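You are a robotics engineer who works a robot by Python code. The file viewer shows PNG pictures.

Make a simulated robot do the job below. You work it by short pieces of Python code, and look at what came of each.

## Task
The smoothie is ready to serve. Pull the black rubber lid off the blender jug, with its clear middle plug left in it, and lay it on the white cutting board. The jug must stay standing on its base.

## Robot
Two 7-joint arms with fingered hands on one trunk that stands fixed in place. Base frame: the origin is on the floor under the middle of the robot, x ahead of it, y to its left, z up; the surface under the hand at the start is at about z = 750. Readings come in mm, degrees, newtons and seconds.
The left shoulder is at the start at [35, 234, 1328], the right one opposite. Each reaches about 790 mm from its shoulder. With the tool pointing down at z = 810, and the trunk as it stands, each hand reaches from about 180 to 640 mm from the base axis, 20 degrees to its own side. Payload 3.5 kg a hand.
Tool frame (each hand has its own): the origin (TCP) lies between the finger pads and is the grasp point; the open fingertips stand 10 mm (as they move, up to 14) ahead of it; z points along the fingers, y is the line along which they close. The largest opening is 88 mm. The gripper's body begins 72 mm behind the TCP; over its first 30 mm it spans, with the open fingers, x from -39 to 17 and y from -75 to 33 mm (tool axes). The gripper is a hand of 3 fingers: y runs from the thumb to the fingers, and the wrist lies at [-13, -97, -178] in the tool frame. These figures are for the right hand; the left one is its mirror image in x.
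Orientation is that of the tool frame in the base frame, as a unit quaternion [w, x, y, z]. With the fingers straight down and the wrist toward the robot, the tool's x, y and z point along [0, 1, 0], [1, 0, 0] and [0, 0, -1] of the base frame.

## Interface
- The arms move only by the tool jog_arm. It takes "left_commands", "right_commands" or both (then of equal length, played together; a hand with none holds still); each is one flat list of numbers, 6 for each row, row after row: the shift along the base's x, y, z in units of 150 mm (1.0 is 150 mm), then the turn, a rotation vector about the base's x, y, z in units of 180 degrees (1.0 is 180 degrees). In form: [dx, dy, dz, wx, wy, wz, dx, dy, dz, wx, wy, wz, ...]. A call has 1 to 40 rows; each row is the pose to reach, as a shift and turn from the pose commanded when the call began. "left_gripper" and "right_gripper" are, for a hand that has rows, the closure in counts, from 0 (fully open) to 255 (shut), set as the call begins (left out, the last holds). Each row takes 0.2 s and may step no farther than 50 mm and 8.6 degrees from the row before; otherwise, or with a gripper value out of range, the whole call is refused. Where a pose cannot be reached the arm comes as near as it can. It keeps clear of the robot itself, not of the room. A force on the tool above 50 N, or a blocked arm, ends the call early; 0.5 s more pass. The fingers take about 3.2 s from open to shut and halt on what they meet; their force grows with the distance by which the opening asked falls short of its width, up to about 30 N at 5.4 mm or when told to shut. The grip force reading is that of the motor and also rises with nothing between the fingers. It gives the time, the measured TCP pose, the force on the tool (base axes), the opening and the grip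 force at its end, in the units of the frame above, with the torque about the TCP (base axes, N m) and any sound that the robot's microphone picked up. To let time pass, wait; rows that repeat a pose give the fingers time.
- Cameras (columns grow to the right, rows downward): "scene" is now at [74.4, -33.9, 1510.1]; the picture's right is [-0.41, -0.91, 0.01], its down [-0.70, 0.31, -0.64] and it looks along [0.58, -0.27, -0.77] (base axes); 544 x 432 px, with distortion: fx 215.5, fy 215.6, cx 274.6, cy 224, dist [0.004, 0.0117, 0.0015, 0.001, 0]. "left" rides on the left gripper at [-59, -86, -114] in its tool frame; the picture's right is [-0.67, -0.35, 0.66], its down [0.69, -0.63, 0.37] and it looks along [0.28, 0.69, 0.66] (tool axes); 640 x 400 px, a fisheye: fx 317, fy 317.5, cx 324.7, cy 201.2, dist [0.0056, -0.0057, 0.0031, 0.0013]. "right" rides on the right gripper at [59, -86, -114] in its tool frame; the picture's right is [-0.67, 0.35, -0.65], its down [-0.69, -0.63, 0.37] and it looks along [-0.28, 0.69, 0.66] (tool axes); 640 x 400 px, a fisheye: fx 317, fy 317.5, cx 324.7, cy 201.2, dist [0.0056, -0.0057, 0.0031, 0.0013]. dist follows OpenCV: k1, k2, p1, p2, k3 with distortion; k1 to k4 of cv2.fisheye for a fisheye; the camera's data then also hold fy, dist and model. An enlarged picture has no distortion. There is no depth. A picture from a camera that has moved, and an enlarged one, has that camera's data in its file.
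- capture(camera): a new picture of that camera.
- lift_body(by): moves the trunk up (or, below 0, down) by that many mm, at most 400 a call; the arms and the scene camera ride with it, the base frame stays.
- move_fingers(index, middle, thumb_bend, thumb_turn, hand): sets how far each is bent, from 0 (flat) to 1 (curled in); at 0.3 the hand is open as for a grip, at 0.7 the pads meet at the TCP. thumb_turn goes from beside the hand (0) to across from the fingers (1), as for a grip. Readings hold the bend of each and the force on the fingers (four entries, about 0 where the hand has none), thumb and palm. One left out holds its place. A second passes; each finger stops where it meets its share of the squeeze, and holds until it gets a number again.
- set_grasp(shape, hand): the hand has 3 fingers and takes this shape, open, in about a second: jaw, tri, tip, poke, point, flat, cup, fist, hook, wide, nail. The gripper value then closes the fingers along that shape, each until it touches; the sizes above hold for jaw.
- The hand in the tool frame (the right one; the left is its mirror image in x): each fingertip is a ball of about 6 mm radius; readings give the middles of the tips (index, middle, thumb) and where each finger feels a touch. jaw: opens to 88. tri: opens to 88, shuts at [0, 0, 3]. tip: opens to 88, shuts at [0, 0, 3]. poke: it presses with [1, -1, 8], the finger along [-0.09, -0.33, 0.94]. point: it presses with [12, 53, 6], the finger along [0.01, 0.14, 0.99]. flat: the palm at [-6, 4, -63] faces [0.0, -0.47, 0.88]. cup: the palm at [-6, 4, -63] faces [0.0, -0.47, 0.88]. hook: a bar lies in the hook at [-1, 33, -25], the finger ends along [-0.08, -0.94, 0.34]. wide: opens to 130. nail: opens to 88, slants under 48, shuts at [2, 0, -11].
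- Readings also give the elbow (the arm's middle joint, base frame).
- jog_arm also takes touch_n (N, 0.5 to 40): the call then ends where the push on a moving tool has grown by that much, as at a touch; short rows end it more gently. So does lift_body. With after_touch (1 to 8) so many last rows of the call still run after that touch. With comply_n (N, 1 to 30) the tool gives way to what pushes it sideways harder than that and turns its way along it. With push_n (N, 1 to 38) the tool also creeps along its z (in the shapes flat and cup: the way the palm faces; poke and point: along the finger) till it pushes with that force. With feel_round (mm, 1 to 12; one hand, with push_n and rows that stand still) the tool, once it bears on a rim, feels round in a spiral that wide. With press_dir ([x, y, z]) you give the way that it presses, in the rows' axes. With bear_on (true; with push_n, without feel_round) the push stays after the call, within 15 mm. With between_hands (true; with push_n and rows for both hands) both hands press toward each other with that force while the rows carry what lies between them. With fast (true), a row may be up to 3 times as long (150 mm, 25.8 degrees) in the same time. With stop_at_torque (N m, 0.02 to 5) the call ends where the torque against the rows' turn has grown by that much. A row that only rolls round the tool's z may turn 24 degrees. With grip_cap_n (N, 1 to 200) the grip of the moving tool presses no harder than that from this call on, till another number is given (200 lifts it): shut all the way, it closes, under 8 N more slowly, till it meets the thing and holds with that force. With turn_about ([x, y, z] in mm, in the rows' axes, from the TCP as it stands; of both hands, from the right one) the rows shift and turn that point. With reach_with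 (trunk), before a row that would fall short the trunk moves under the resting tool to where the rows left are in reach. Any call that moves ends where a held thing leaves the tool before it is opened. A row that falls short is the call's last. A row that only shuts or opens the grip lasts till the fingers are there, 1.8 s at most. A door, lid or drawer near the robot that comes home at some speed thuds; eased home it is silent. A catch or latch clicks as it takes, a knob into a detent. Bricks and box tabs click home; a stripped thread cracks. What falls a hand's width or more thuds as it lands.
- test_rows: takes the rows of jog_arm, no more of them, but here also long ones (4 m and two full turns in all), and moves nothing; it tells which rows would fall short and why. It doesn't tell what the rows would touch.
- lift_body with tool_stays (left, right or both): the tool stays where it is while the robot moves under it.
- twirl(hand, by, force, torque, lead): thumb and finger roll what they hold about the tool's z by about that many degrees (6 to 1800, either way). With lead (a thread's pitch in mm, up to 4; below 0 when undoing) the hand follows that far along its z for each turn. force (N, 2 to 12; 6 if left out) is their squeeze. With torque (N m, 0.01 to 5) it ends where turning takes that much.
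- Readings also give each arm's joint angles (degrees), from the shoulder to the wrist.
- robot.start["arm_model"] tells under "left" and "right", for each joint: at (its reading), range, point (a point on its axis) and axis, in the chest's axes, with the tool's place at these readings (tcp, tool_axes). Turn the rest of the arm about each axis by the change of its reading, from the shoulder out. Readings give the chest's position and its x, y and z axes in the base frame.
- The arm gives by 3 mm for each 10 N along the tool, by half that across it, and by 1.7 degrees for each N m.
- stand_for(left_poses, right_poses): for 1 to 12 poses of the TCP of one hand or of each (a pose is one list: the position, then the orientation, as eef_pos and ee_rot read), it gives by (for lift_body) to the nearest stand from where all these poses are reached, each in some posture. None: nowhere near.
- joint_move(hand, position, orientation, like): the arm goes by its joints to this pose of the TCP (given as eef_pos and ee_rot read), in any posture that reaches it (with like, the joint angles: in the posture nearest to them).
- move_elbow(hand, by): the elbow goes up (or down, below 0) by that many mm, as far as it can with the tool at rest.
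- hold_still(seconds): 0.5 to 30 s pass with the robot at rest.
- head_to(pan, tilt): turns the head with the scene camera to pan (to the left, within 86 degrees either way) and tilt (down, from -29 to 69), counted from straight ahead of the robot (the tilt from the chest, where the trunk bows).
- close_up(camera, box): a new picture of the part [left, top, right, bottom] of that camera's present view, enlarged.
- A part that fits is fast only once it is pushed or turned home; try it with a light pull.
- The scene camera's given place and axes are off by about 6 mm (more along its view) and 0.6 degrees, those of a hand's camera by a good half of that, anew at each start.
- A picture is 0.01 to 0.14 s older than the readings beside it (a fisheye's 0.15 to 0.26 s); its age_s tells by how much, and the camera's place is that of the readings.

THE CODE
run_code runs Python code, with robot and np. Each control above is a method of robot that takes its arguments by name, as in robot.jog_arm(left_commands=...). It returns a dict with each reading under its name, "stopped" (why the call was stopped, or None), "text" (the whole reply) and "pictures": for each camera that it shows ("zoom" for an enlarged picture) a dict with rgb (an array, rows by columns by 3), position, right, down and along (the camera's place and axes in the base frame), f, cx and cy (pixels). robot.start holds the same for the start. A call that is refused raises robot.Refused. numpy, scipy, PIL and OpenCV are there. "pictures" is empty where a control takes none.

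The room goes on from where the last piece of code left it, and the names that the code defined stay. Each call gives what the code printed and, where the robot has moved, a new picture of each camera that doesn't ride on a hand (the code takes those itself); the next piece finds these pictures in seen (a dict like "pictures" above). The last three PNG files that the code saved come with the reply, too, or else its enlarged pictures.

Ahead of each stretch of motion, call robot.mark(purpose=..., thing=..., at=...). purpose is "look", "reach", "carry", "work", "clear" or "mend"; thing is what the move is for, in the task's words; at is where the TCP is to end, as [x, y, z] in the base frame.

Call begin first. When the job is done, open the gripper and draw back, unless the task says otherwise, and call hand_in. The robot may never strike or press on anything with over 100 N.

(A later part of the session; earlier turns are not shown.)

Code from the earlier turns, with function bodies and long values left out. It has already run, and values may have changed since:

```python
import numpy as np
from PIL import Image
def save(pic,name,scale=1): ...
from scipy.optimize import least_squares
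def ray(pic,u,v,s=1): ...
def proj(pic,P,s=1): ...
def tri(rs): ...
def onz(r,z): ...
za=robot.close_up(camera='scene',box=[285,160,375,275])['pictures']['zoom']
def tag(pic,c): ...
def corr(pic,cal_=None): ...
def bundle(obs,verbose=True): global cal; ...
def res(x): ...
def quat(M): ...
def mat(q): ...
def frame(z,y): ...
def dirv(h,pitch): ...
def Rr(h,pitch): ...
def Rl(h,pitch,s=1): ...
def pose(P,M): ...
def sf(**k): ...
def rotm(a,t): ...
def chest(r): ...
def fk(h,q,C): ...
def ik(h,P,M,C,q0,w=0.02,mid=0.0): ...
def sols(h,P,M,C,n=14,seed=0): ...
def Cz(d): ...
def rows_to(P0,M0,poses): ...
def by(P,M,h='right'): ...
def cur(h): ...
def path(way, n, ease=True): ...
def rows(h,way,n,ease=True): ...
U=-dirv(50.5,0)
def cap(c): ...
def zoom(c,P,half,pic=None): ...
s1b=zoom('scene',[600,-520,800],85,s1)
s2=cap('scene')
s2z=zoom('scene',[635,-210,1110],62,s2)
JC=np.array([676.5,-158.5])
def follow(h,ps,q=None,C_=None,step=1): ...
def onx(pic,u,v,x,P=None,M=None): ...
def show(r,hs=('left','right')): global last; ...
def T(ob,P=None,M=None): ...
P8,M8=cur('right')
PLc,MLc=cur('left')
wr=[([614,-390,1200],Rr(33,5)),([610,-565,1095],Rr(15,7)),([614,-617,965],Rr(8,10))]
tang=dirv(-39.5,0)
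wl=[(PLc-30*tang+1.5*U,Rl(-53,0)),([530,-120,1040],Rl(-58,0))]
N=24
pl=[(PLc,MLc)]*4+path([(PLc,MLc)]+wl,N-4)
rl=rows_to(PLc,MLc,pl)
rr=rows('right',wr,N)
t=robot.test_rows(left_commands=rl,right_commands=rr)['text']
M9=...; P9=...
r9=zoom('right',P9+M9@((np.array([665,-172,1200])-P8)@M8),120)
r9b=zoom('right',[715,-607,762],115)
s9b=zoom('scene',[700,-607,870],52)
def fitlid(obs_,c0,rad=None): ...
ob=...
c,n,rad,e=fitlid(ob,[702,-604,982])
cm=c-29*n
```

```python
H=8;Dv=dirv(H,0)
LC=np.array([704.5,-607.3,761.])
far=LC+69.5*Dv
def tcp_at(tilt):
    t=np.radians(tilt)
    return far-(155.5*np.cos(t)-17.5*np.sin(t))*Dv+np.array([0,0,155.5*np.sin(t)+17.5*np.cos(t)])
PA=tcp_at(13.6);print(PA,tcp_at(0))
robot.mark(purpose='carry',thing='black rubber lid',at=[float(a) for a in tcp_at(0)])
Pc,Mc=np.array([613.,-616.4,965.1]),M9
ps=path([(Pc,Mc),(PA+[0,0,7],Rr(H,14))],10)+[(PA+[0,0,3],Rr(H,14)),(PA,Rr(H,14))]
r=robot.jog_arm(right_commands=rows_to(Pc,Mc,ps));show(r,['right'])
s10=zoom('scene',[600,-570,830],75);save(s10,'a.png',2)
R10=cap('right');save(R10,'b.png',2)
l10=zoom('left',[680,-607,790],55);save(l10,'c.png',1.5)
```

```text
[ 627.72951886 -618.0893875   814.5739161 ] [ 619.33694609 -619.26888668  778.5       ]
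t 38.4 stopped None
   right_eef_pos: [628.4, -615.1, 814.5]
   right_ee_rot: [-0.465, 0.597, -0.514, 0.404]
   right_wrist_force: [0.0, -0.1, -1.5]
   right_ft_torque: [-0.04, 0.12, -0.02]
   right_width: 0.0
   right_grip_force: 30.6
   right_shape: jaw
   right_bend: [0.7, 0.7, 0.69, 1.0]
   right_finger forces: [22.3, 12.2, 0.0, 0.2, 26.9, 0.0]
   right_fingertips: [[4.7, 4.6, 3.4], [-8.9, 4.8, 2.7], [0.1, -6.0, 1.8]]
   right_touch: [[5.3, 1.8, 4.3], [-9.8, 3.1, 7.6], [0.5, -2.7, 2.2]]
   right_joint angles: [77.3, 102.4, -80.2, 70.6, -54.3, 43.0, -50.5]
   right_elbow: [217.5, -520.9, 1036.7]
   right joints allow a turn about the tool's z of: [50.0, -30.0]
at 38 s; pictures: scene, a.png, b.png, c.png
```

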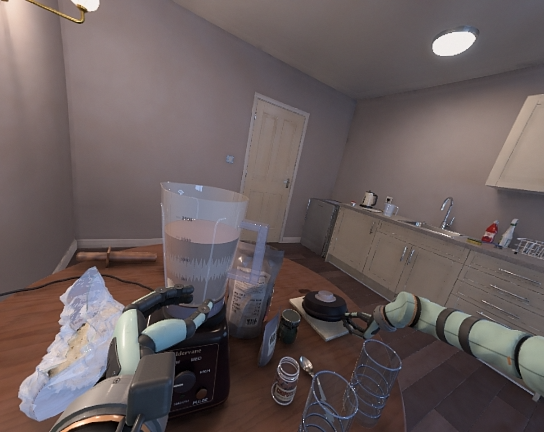

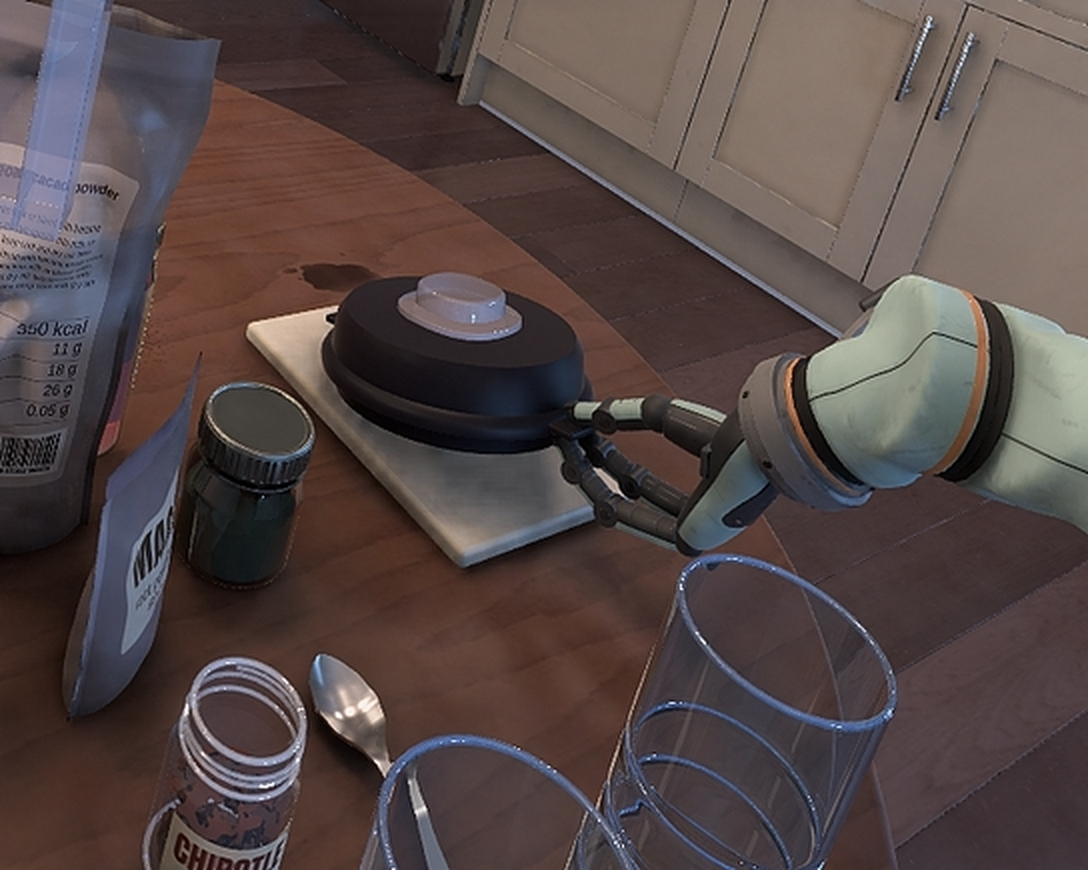

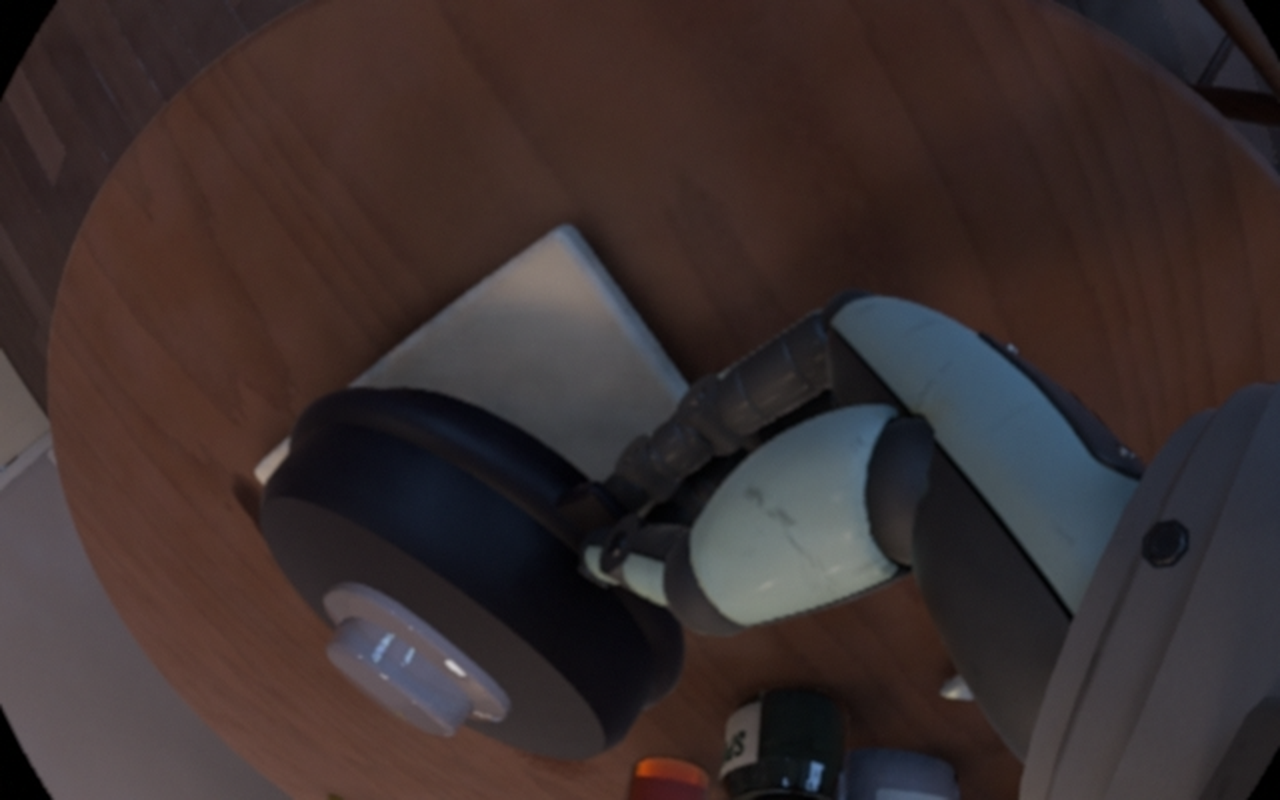

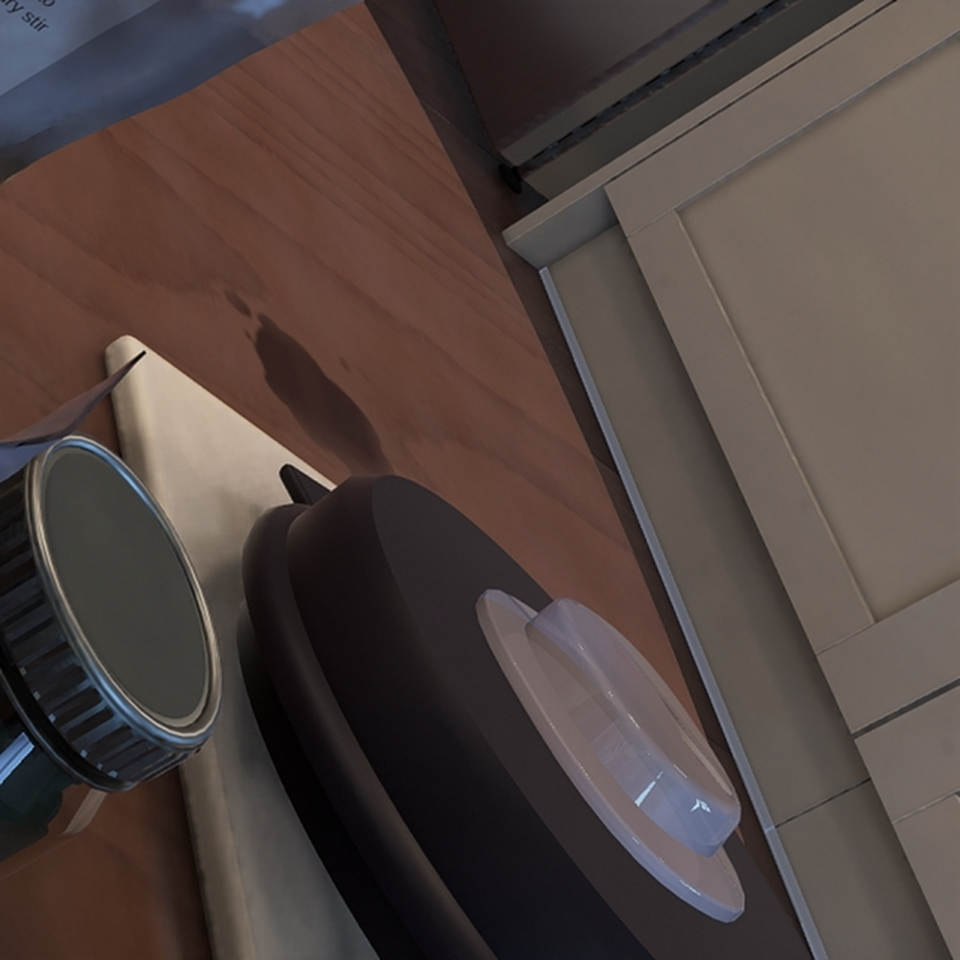

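```python
Pc,Mc=cur('right')
ps=[(tcp_at(t),Rr(H,pt)) for t,pt in [(13.2,14),(11.5,14.3),(9.3,15.2),(7,16.6),(5,18),(3.5,19.3)]]
r=robot.jog_arm(right_commands=rows_to(Pc,Mc,ps),touch_n=8);show(r,['right'])
s11=zoom('scene',[660,-607,785],36);save(s11,'a.png',2)
r11=zoom('right',[665,-612,790],130);save(r11,'b.png',2)
l11=zoom('left',[625,-607,780],45);save(l11,'c.png',1.5)
```

```text
t 40.2 stopped None
   right_eef_pos: [619.7, -619.5, 788.0]
   right_ee_rot: [-0.438, 0.614, -0.536, 0.379]
   right_wrist_force: [-0.2, 0.5, -0.6]
   right_ft_torque: [0.02, -0.03, -0.02]
   right_width: 0.0
   right_grip_force: 30.1
   right_shape: jaw
   right_bend: [0.7, 0.69, 0.69, 1.0]
   right_finger forces: [19.8, 11.5, 0.0, 0.0, 30.3, 0.0]
   right_fingertips: [[4.7, 4.6, 3.4], [-9.7, 6.2, 4.2], [-1.2, -5.2, 1.2]]
   right_touch: [[4.8, 3.0, 3.6], [-9.0, 3.4, 2.4], [-0.3, -2.5, 1.7]]
   right_joint angles: [77.2, 100.2, -81.6, 68.1, -58.6, 47.1, -49.5]
   right_elbow: [225.5, -519.9, 1029.6]
   right joints allow a turn about the tool's z of: [50.0, -40.0]
Traceback (most recent call last):
  File "code33", line 7, in <module>
    l11=zoom('left',[625,-607,780],45);save(l11,'c.png',1.5)
  File "code14", line 6, in zoom
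    return tag(robot.close_up(camera=c,box=[int(a) for a in b])['pictures']['zoom'],c[0])
               ~~~~~~~~~~~~~~^^^^^^^^^^^^^^^^^^^^^^^^^^^^^^^^^^
Refused: 422 is not a number from 0 to 400
at 40 s; pictures: scene, a.png, b.png
```

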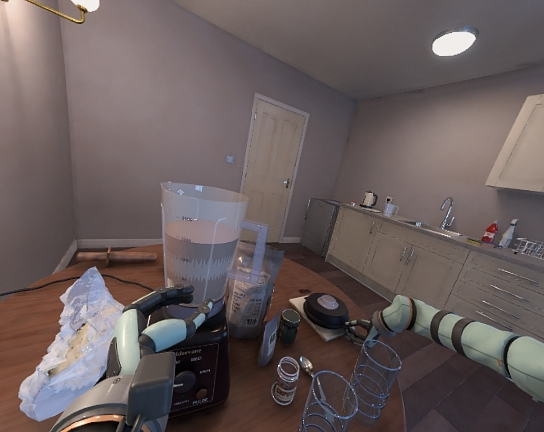

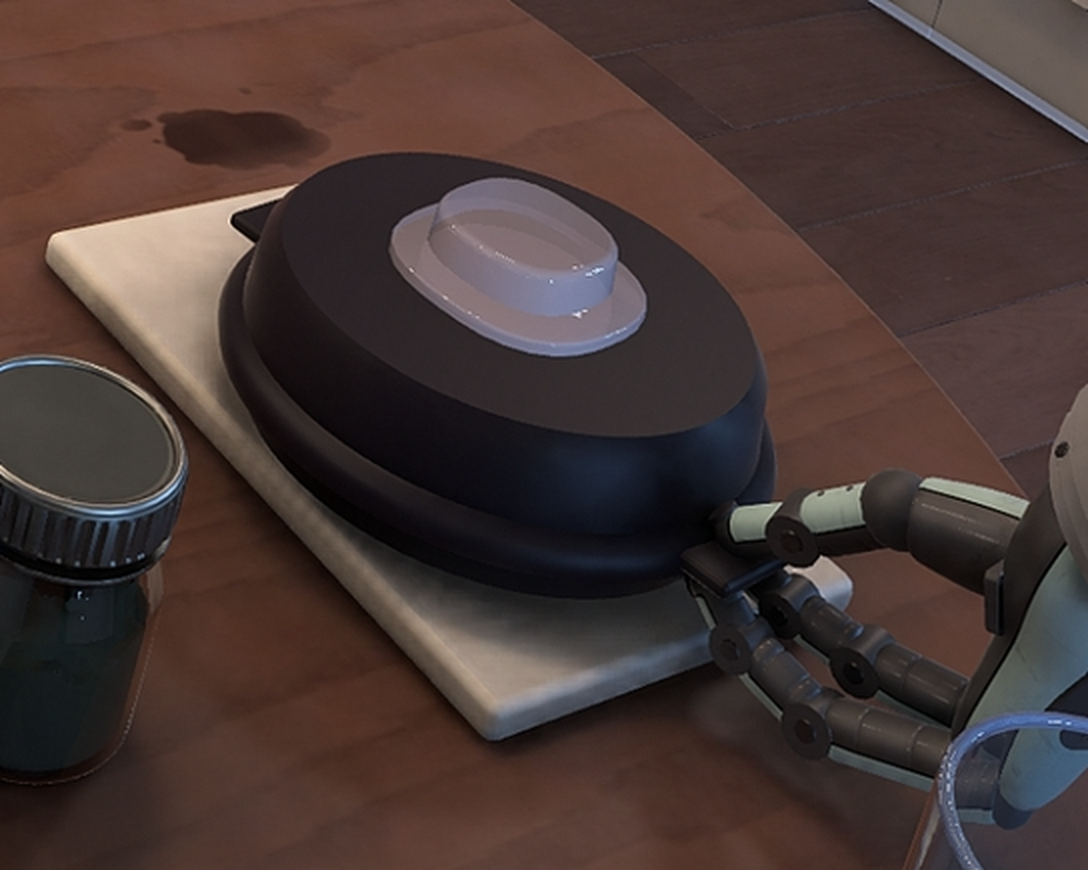

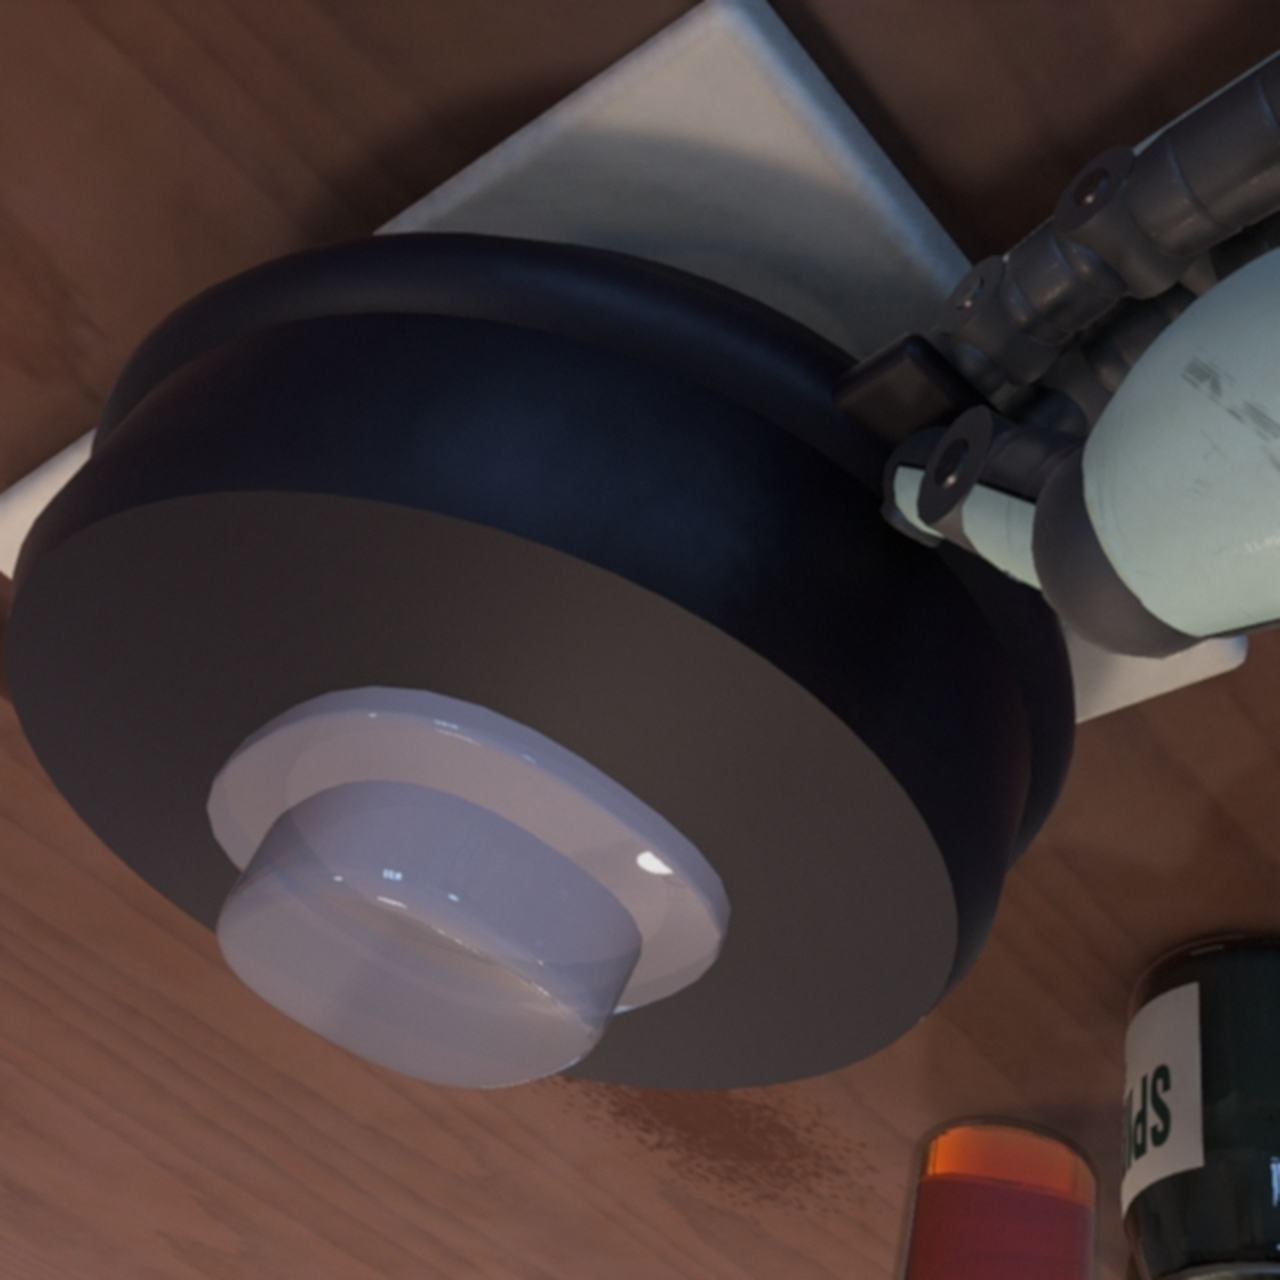

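```python
ob=[(r11,[(10,645),(50,555),(150,505),(270,491),(450,514),(600,568),(800,690),(920,820),(957,925),(920,1020),(800,1078),(700,1089),(150,878),(50,760)],1),
    (s11,[(283,235),(320,172),(400,153),(520,172),(650,235),(730,310),(755,370),(720,420),(640,437),(520,424),(400,373),(310,297)],1.0)]
c,n,rad,e=fitlid(ob,[704,-607,812]);print(c,n,rad,e,np.degrees(np.arccos(n[2])));cb=c-46.5*n;print('bottom centre',cb)
if abs(cb[1]+608)<3.5:
    Pc,Mc=cur('right')
    ps=[(tcp_at(t)-[b,0,0],Rr(H,pt)) for t,pt,b in [(2.4,21.2,.1),(1.5,23,.3),(0.8,24.4,.5),(0.3,25,.6),(-0.1,25,.6),(-0.4,25,.6)]]
    r=robot.jog_arm(right_commands=rows_to(Pc,Mc,ps),touch_n=2.5);show(r,['right'])
    s12=zoom('scene',[660,-607,785],36);save(s12,'a.png',2)
    r12=zoom('right',[655,-615,780],140);save(r12,'b.png',2)
```

```text
[ 706.02336624 -609.71756386  810.3370507 ] [0.05980391 0.00905664 0.99816906] 66.2115736507228 [ 3.8  2.9 -0.8 -1.1  0.2 -2.4 -4.8 -3.2  0.3  0.8 -0.3  1.4  0.9 -1.6
 -4.7 -1.7  0.5 -2.1 -7.6 -7.9  3.4  8.7  6.   6.4  2.8 -1.8  0.1] 3.467696751655273
bottom centre [ 703.2424846  -610.13869778  763.92218946]
t 41.7 stopped stopped in row 5 (right hand): the force on the tool changed by as much as was asked; the commanded pose now lies on the row's line, as far along as the tool got
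   right_eef_pos: [619.6, -620.5, 781.6]
   right_ee_rot: [-0.41, 0.632, -0.551, 0.357]
   right_wrist_force: [-0.1, -1.1, 2.0]
   right_ft_torque: [0.09, -0.26, -0.02]
   right_width: 0.0
   right_grip_force: 29.5
   right_shape: jaw
   right_bend: [0.69, 0.69, 0.69, 1.0]
   right_finger forces: [21.2, 12.1, 0.1, 0.0, 35.1, 0.1]
   right_fingertips: [[5.1, 5.9, 3.5], [-8.5, 7.2, 4.2], [-1.2, -5.2, 1.2]]
   right_touch: [[4.6, 4.3, 3.3], [-9.1, 3.5, 3.0], [-0.8, -4.7, 5.3]]
   right_joint angles: [79.9, 98.2, -82.7, 65.5, -65.6, 53.3, -47.5]
   right_elbow: [235.8, -516.7, 1028.3]
   right joints allow a turn about the tool's z of: [50.0, -60.0]
at 42 s; pictures: scene, a.png, b.png
```

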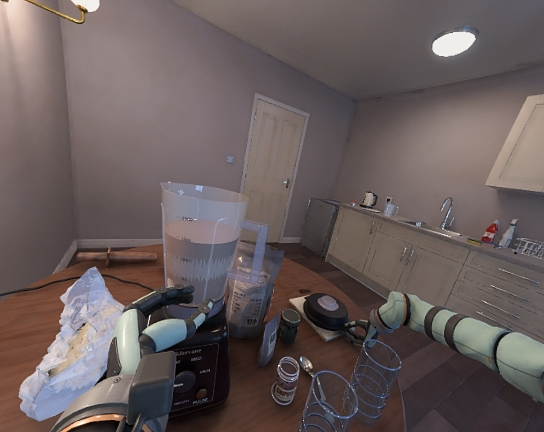

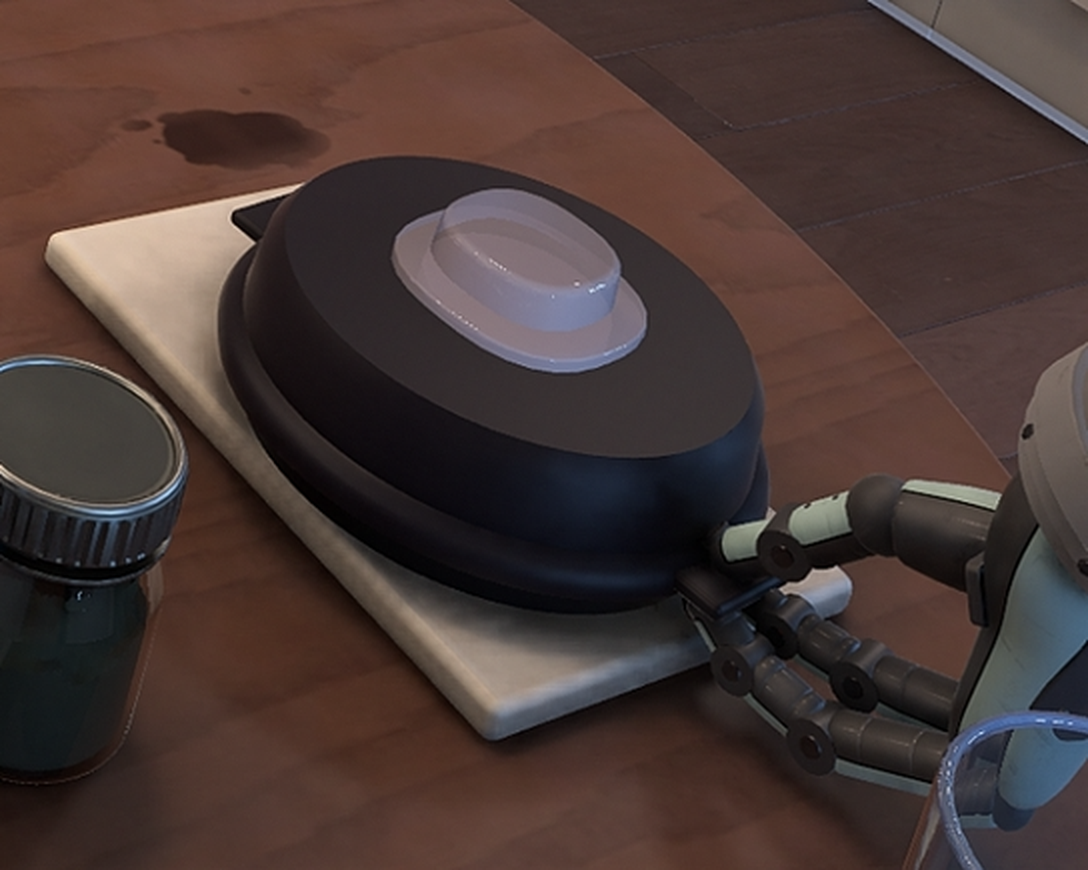

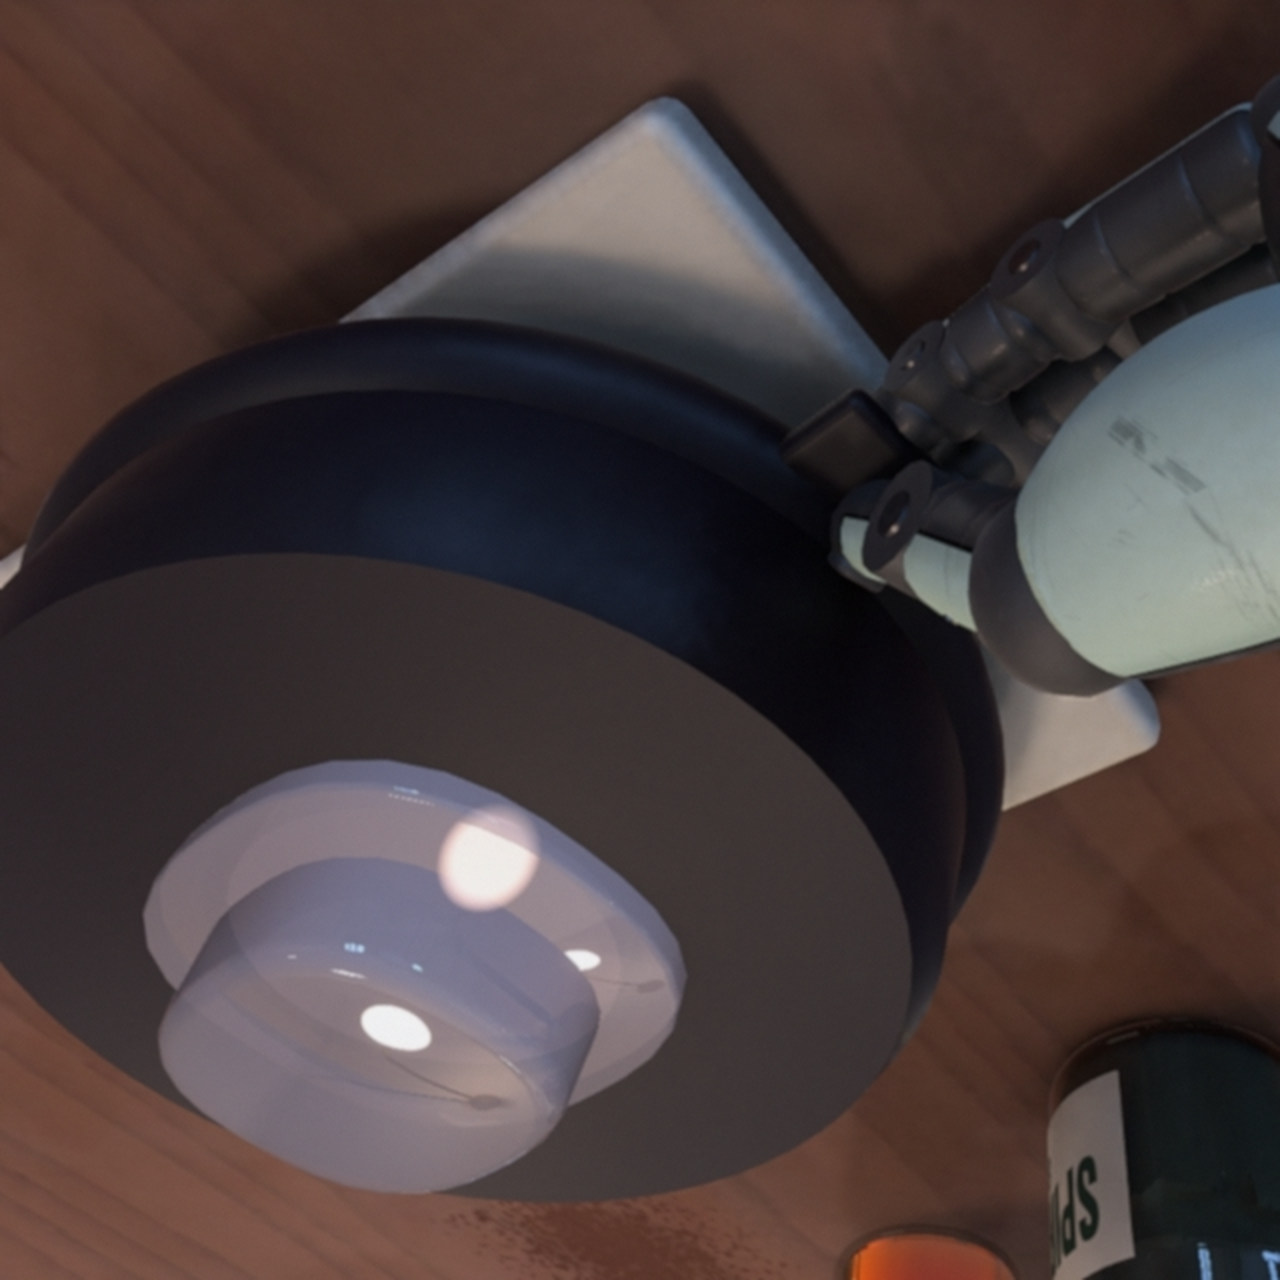

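```python
Pc,Mc=cur('right')
robot.mark(purpose='clear',thing='black rubber lid',at=[float(a) for a in Pc-26*Dv+[0,0,18]])
ps=[(Pc-b*Dv+[0,0,u],Mc) for b,u in [(0.3,0),(1.2,0),(2.5,0),(5,0),(10,0.5),(16,3),(22,9),(26,18)]]
r=robot.jog_arm(right_commands=rows_to(Pc,Mc,ps),right_gripper=214,touch_n=10);show(r,['right'])
s13=zoom('scene',[660,-607,785],36);save(s13,'a.png',2)
R13=cap('right');save(R13,'b.png',2)
```

```text
t 44.9 stopped None
   right_eef_pos: [592.1, -624.9, 799.9]
   right_ee_rot: [-0.403, 0.637, -0.554, 0.353]
   right_wrist_force: [-0.3, 0.2, 0.5]
   right_ft_torque: [-0.03, -0.02, 0.02]
   right_width: 14.0
   right_grip_force: 0.1
   right_shape: jaw
   right_bend: [0.64, 0.63, 0.64, 1.0]
   right_finger forces: [0.1, 0.0, 0.1, 0.0, 0.0, 0.0]
   right_fingertips: [[5.1, 13.3, 3.7], [-9.6, 13.5, 3.2], [0.3, -14.1, 3.1]]
   right_joint angles: [80.0, 104.0, -82.4, 71.4, -67.3, 54.9, -46.5]
   right_elbow: [212.8, -525.0, 1042.9]
   right joints allow a turn about the tool's z of: [60.0, -60.0]
at 45 s; pictures: scene, a.png, b.png
```

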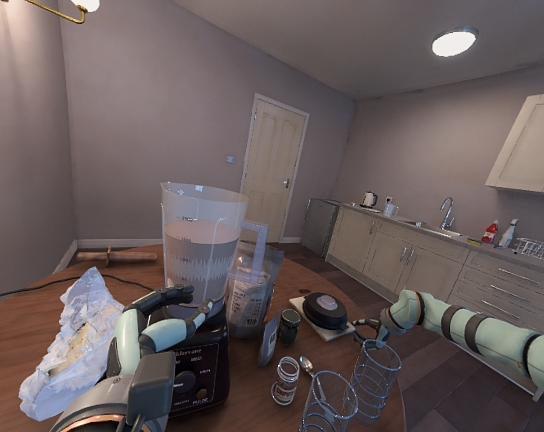

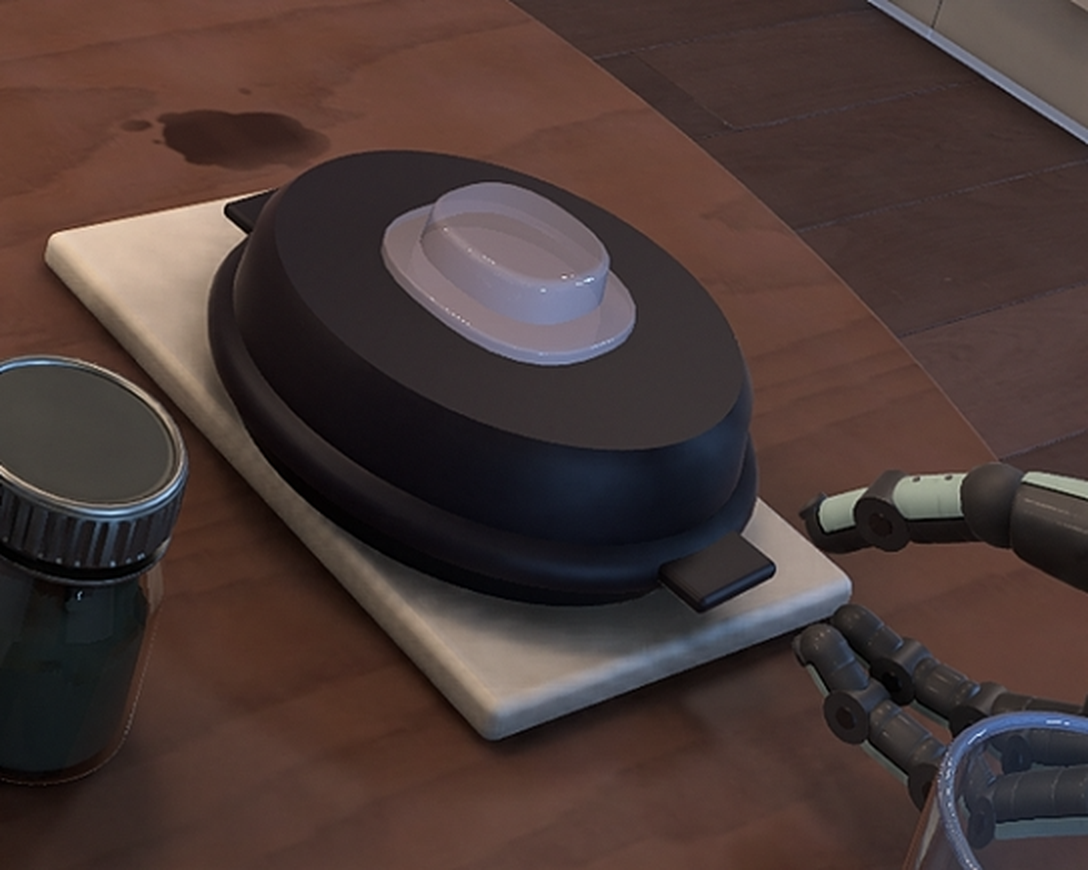

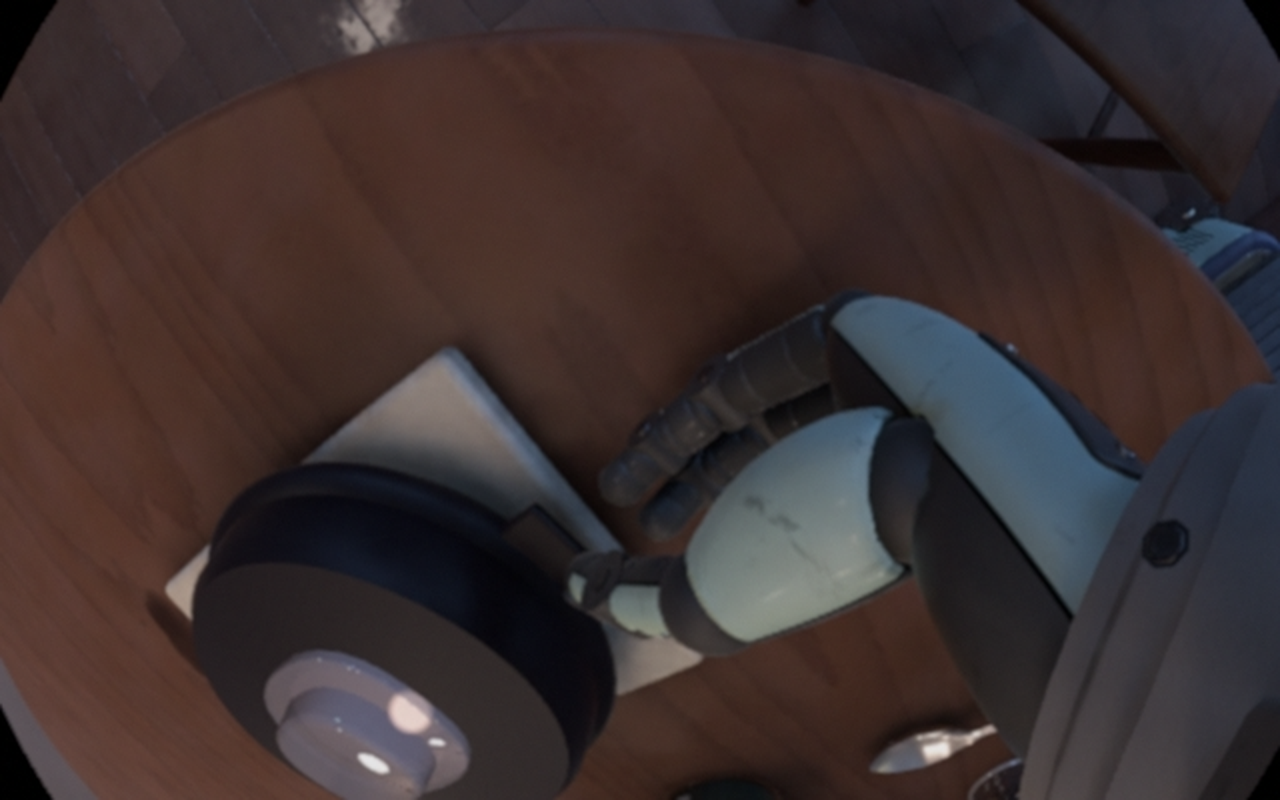

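```python
rr=rows('right',[([560,-630,1010],Rr(H,22))],11);rl=rows('left',[([520,-35,1065],Rl(-58,0))],11)
t=robot.test_rows(left_commands=rl,right_commands=rr)['text'];print(t)
if 'every row is in reach' in t:
    robot.mark(purpose='clear',thing='black rubber lid',at=[560,-630,1010])
    r=robot.jog_arm(left_commands=rl,right_commands=rr,left_gripper=0,right_gripper=0);show(r)
sE=cap('scene')
Image.fromarray(np.hstack([s2['rgb'][150:,:440],sE['rgb'][150:,:440]]).astype(np.uint8)).resize((1760,564),Image.LANCZOS).save('a.png')
sEz=zoom('scene',[660,-170,980],135);save(sEz,'b.png',2)
rE=zoom('right',[710,-607,780],100);save(rE,'c.png',2)
```

```text
every row is in reach
left fingertips at the last pose, as now bent (base frame): [[537.0, -29.0, 1069.0], [537.0, -29.0, 1055.0], [508.0, -48.0, 1064.0]]
right fingertips at the last pose, as now bent (base frame): [[560.0, -635.0, 996.0], [558.0, -620.0, 996.0], [569.0, -628.0, 1021.0]]
t 48.3 stopped None
   left_eef_pos: [522.1, -36.6, 1064.0]
   left_ee_rot: [0.618, 0.343, 0.619, -0.343]
   left_wrist_force: [0.4, 0.2, -0.2]
   left_ft_torque: [-0.02, 0.03, 0.0]
   left_width: 82.1
   left_grip_force: 0.0
   left_shape: jaw
   left_bend: [0.33, 0.3, 0.34, 0.97]
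   left_finger forces: [0.0, 0.1, 0.0, 0.0, 0.0, 0.1]
   left_fingertips: [[-5.7, 46.1, 2.7], [8.7, 49.7, 3.2], [-0.6, -49.7, 0.7]]
   left_joint angles: [72.3, 8.2, -24.5, 135.6, 28.5, -114.1, 155.5]
   left_elbow: [382.1, 198.4, 802.5]
   right_eef_pos: [562.4, -630.2, 1009.1]
   right_ee_rot: [-0.424, 0.625, -0.543, 0.368]
   right_wrist_force: [0.3, -0.2, 0.3]
   right_ft_torque: [-0.02, -0.03, -0.04]
   right_width: 88.1
   right_grip_force: 0.1
   right_shape: jaw
   right_bend: [0.3, 0.3, 0.33, 0.97]
   right_finger forces: [0.1, 0.1, 0.1, 0.0, 0.0, 0.1]
   right_fingertips: [[4.4, 48.7, 2.2], [-10.3, 49.3, 3.9], [-0.3, -49.8, 0.9]]
   right_joint angles: [95.1, 111.5, -63.6, 65.8, -92.4, 93.8, -54.6]
   right_elbow: [179.1, -518.8, 1081.2]
   left joints allow a turn about the tool's z of: [240.0, -20.0]
   right joints allow a turn about the tool's z of: [60.0, -100.0]
at 48 s; pictures: scene, a.png, b.png, c.png
```

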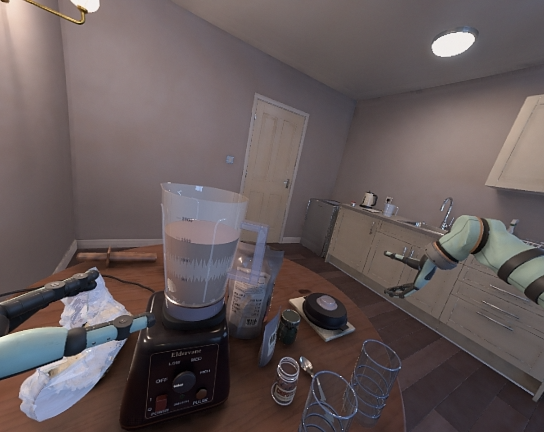

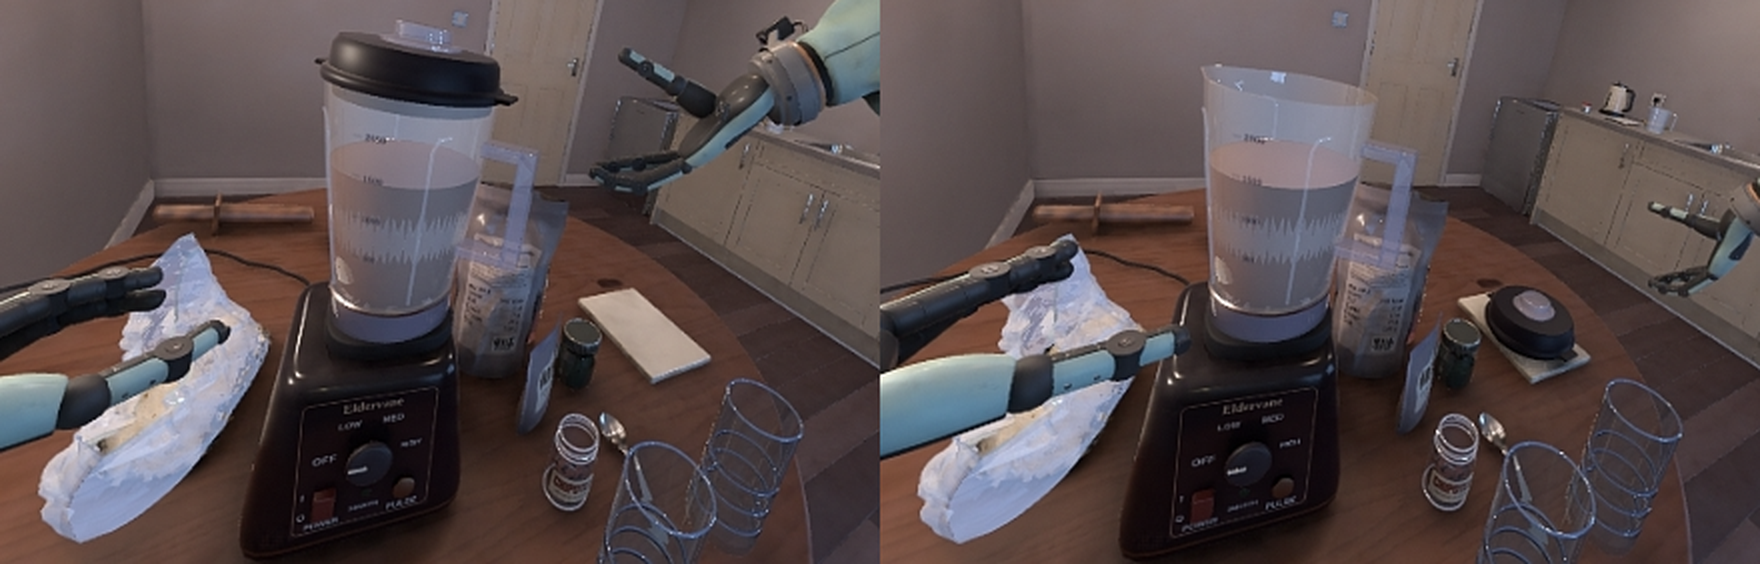

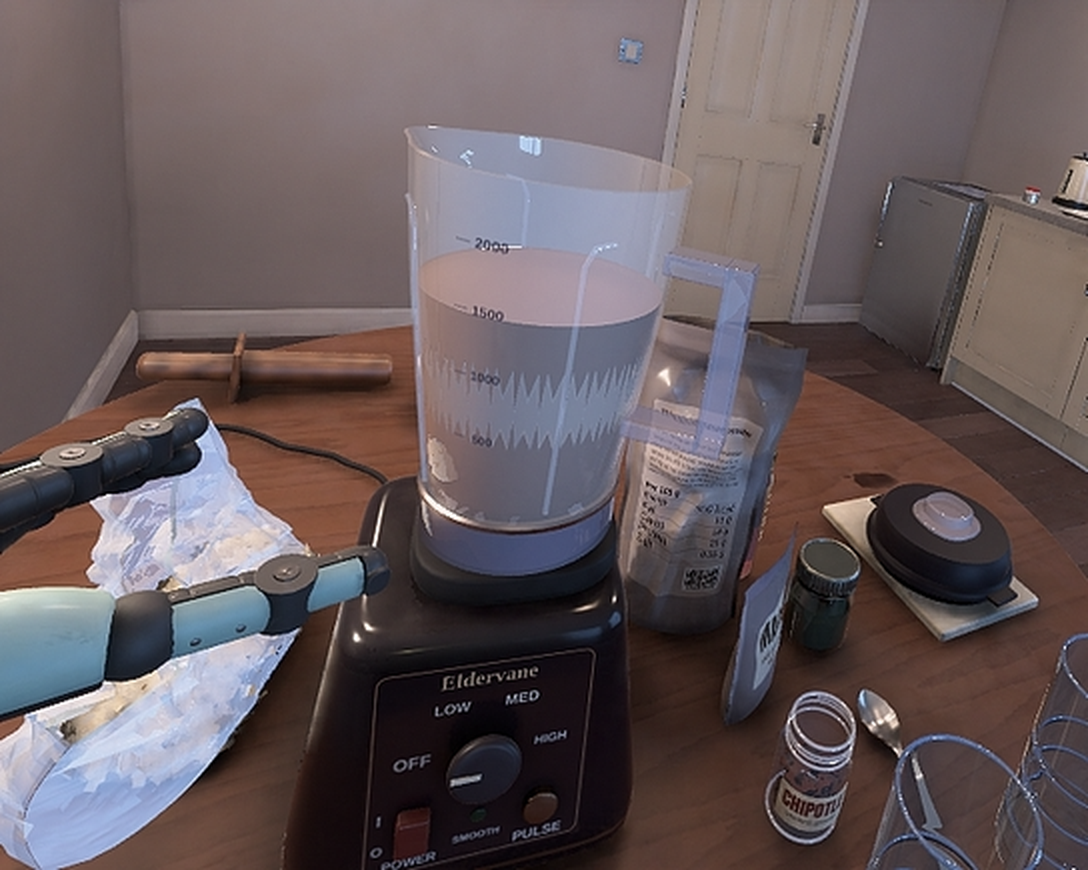

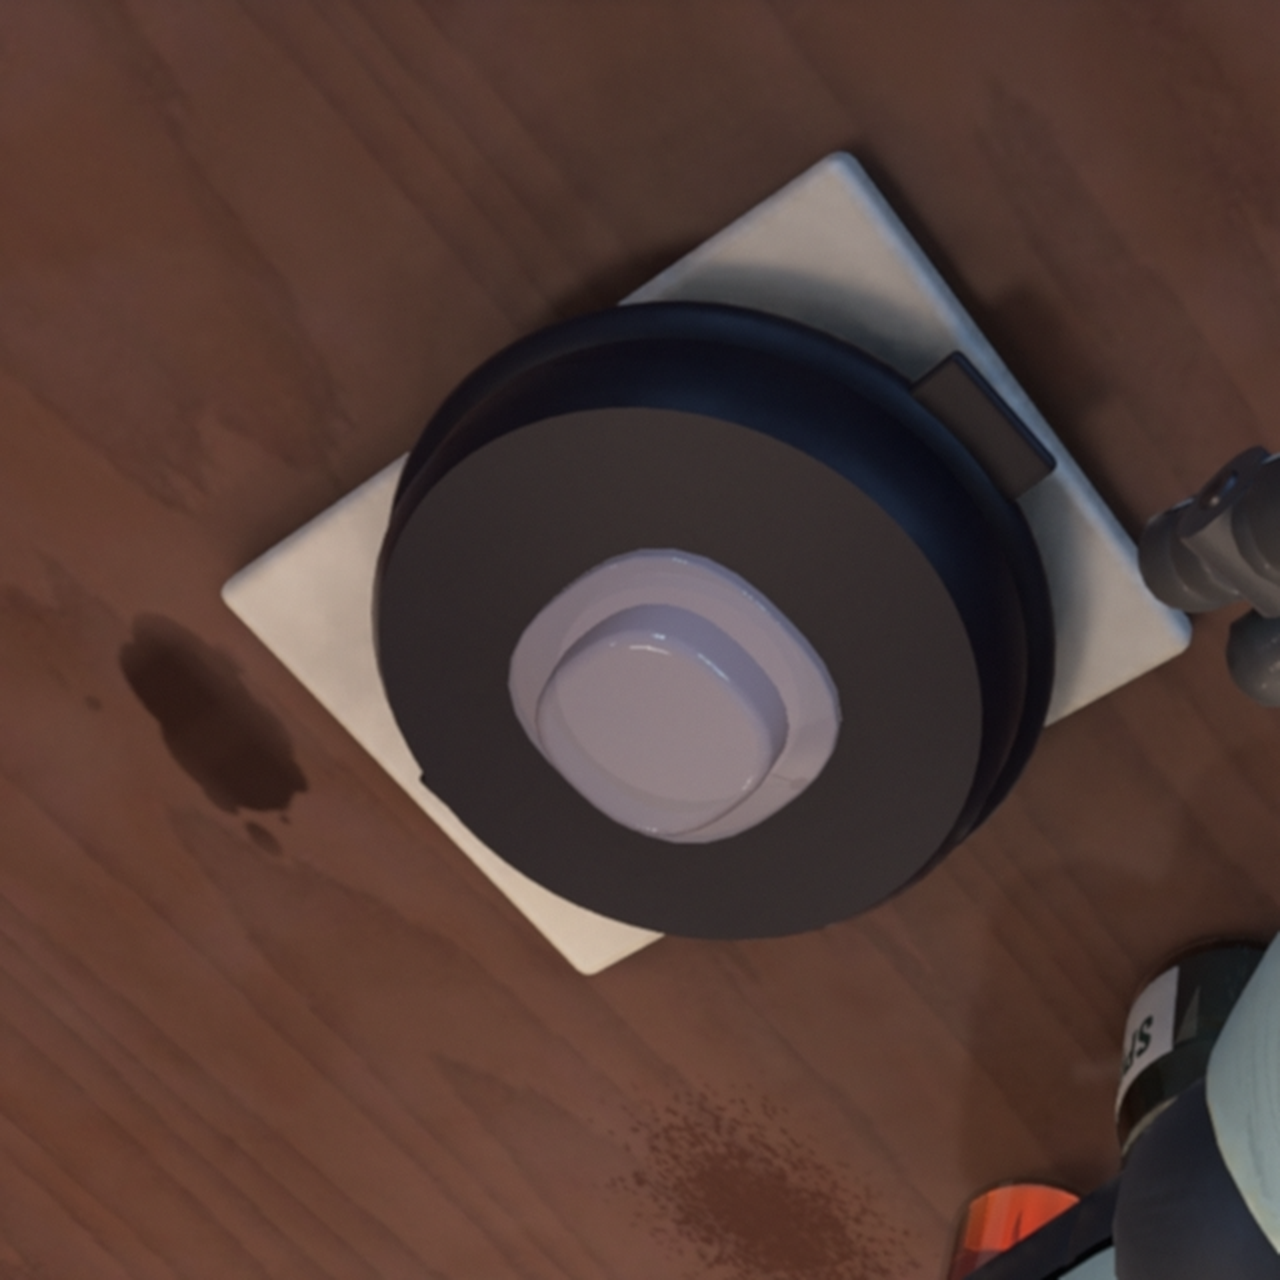

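Request:
hand_in()

```text
Handed in.
```

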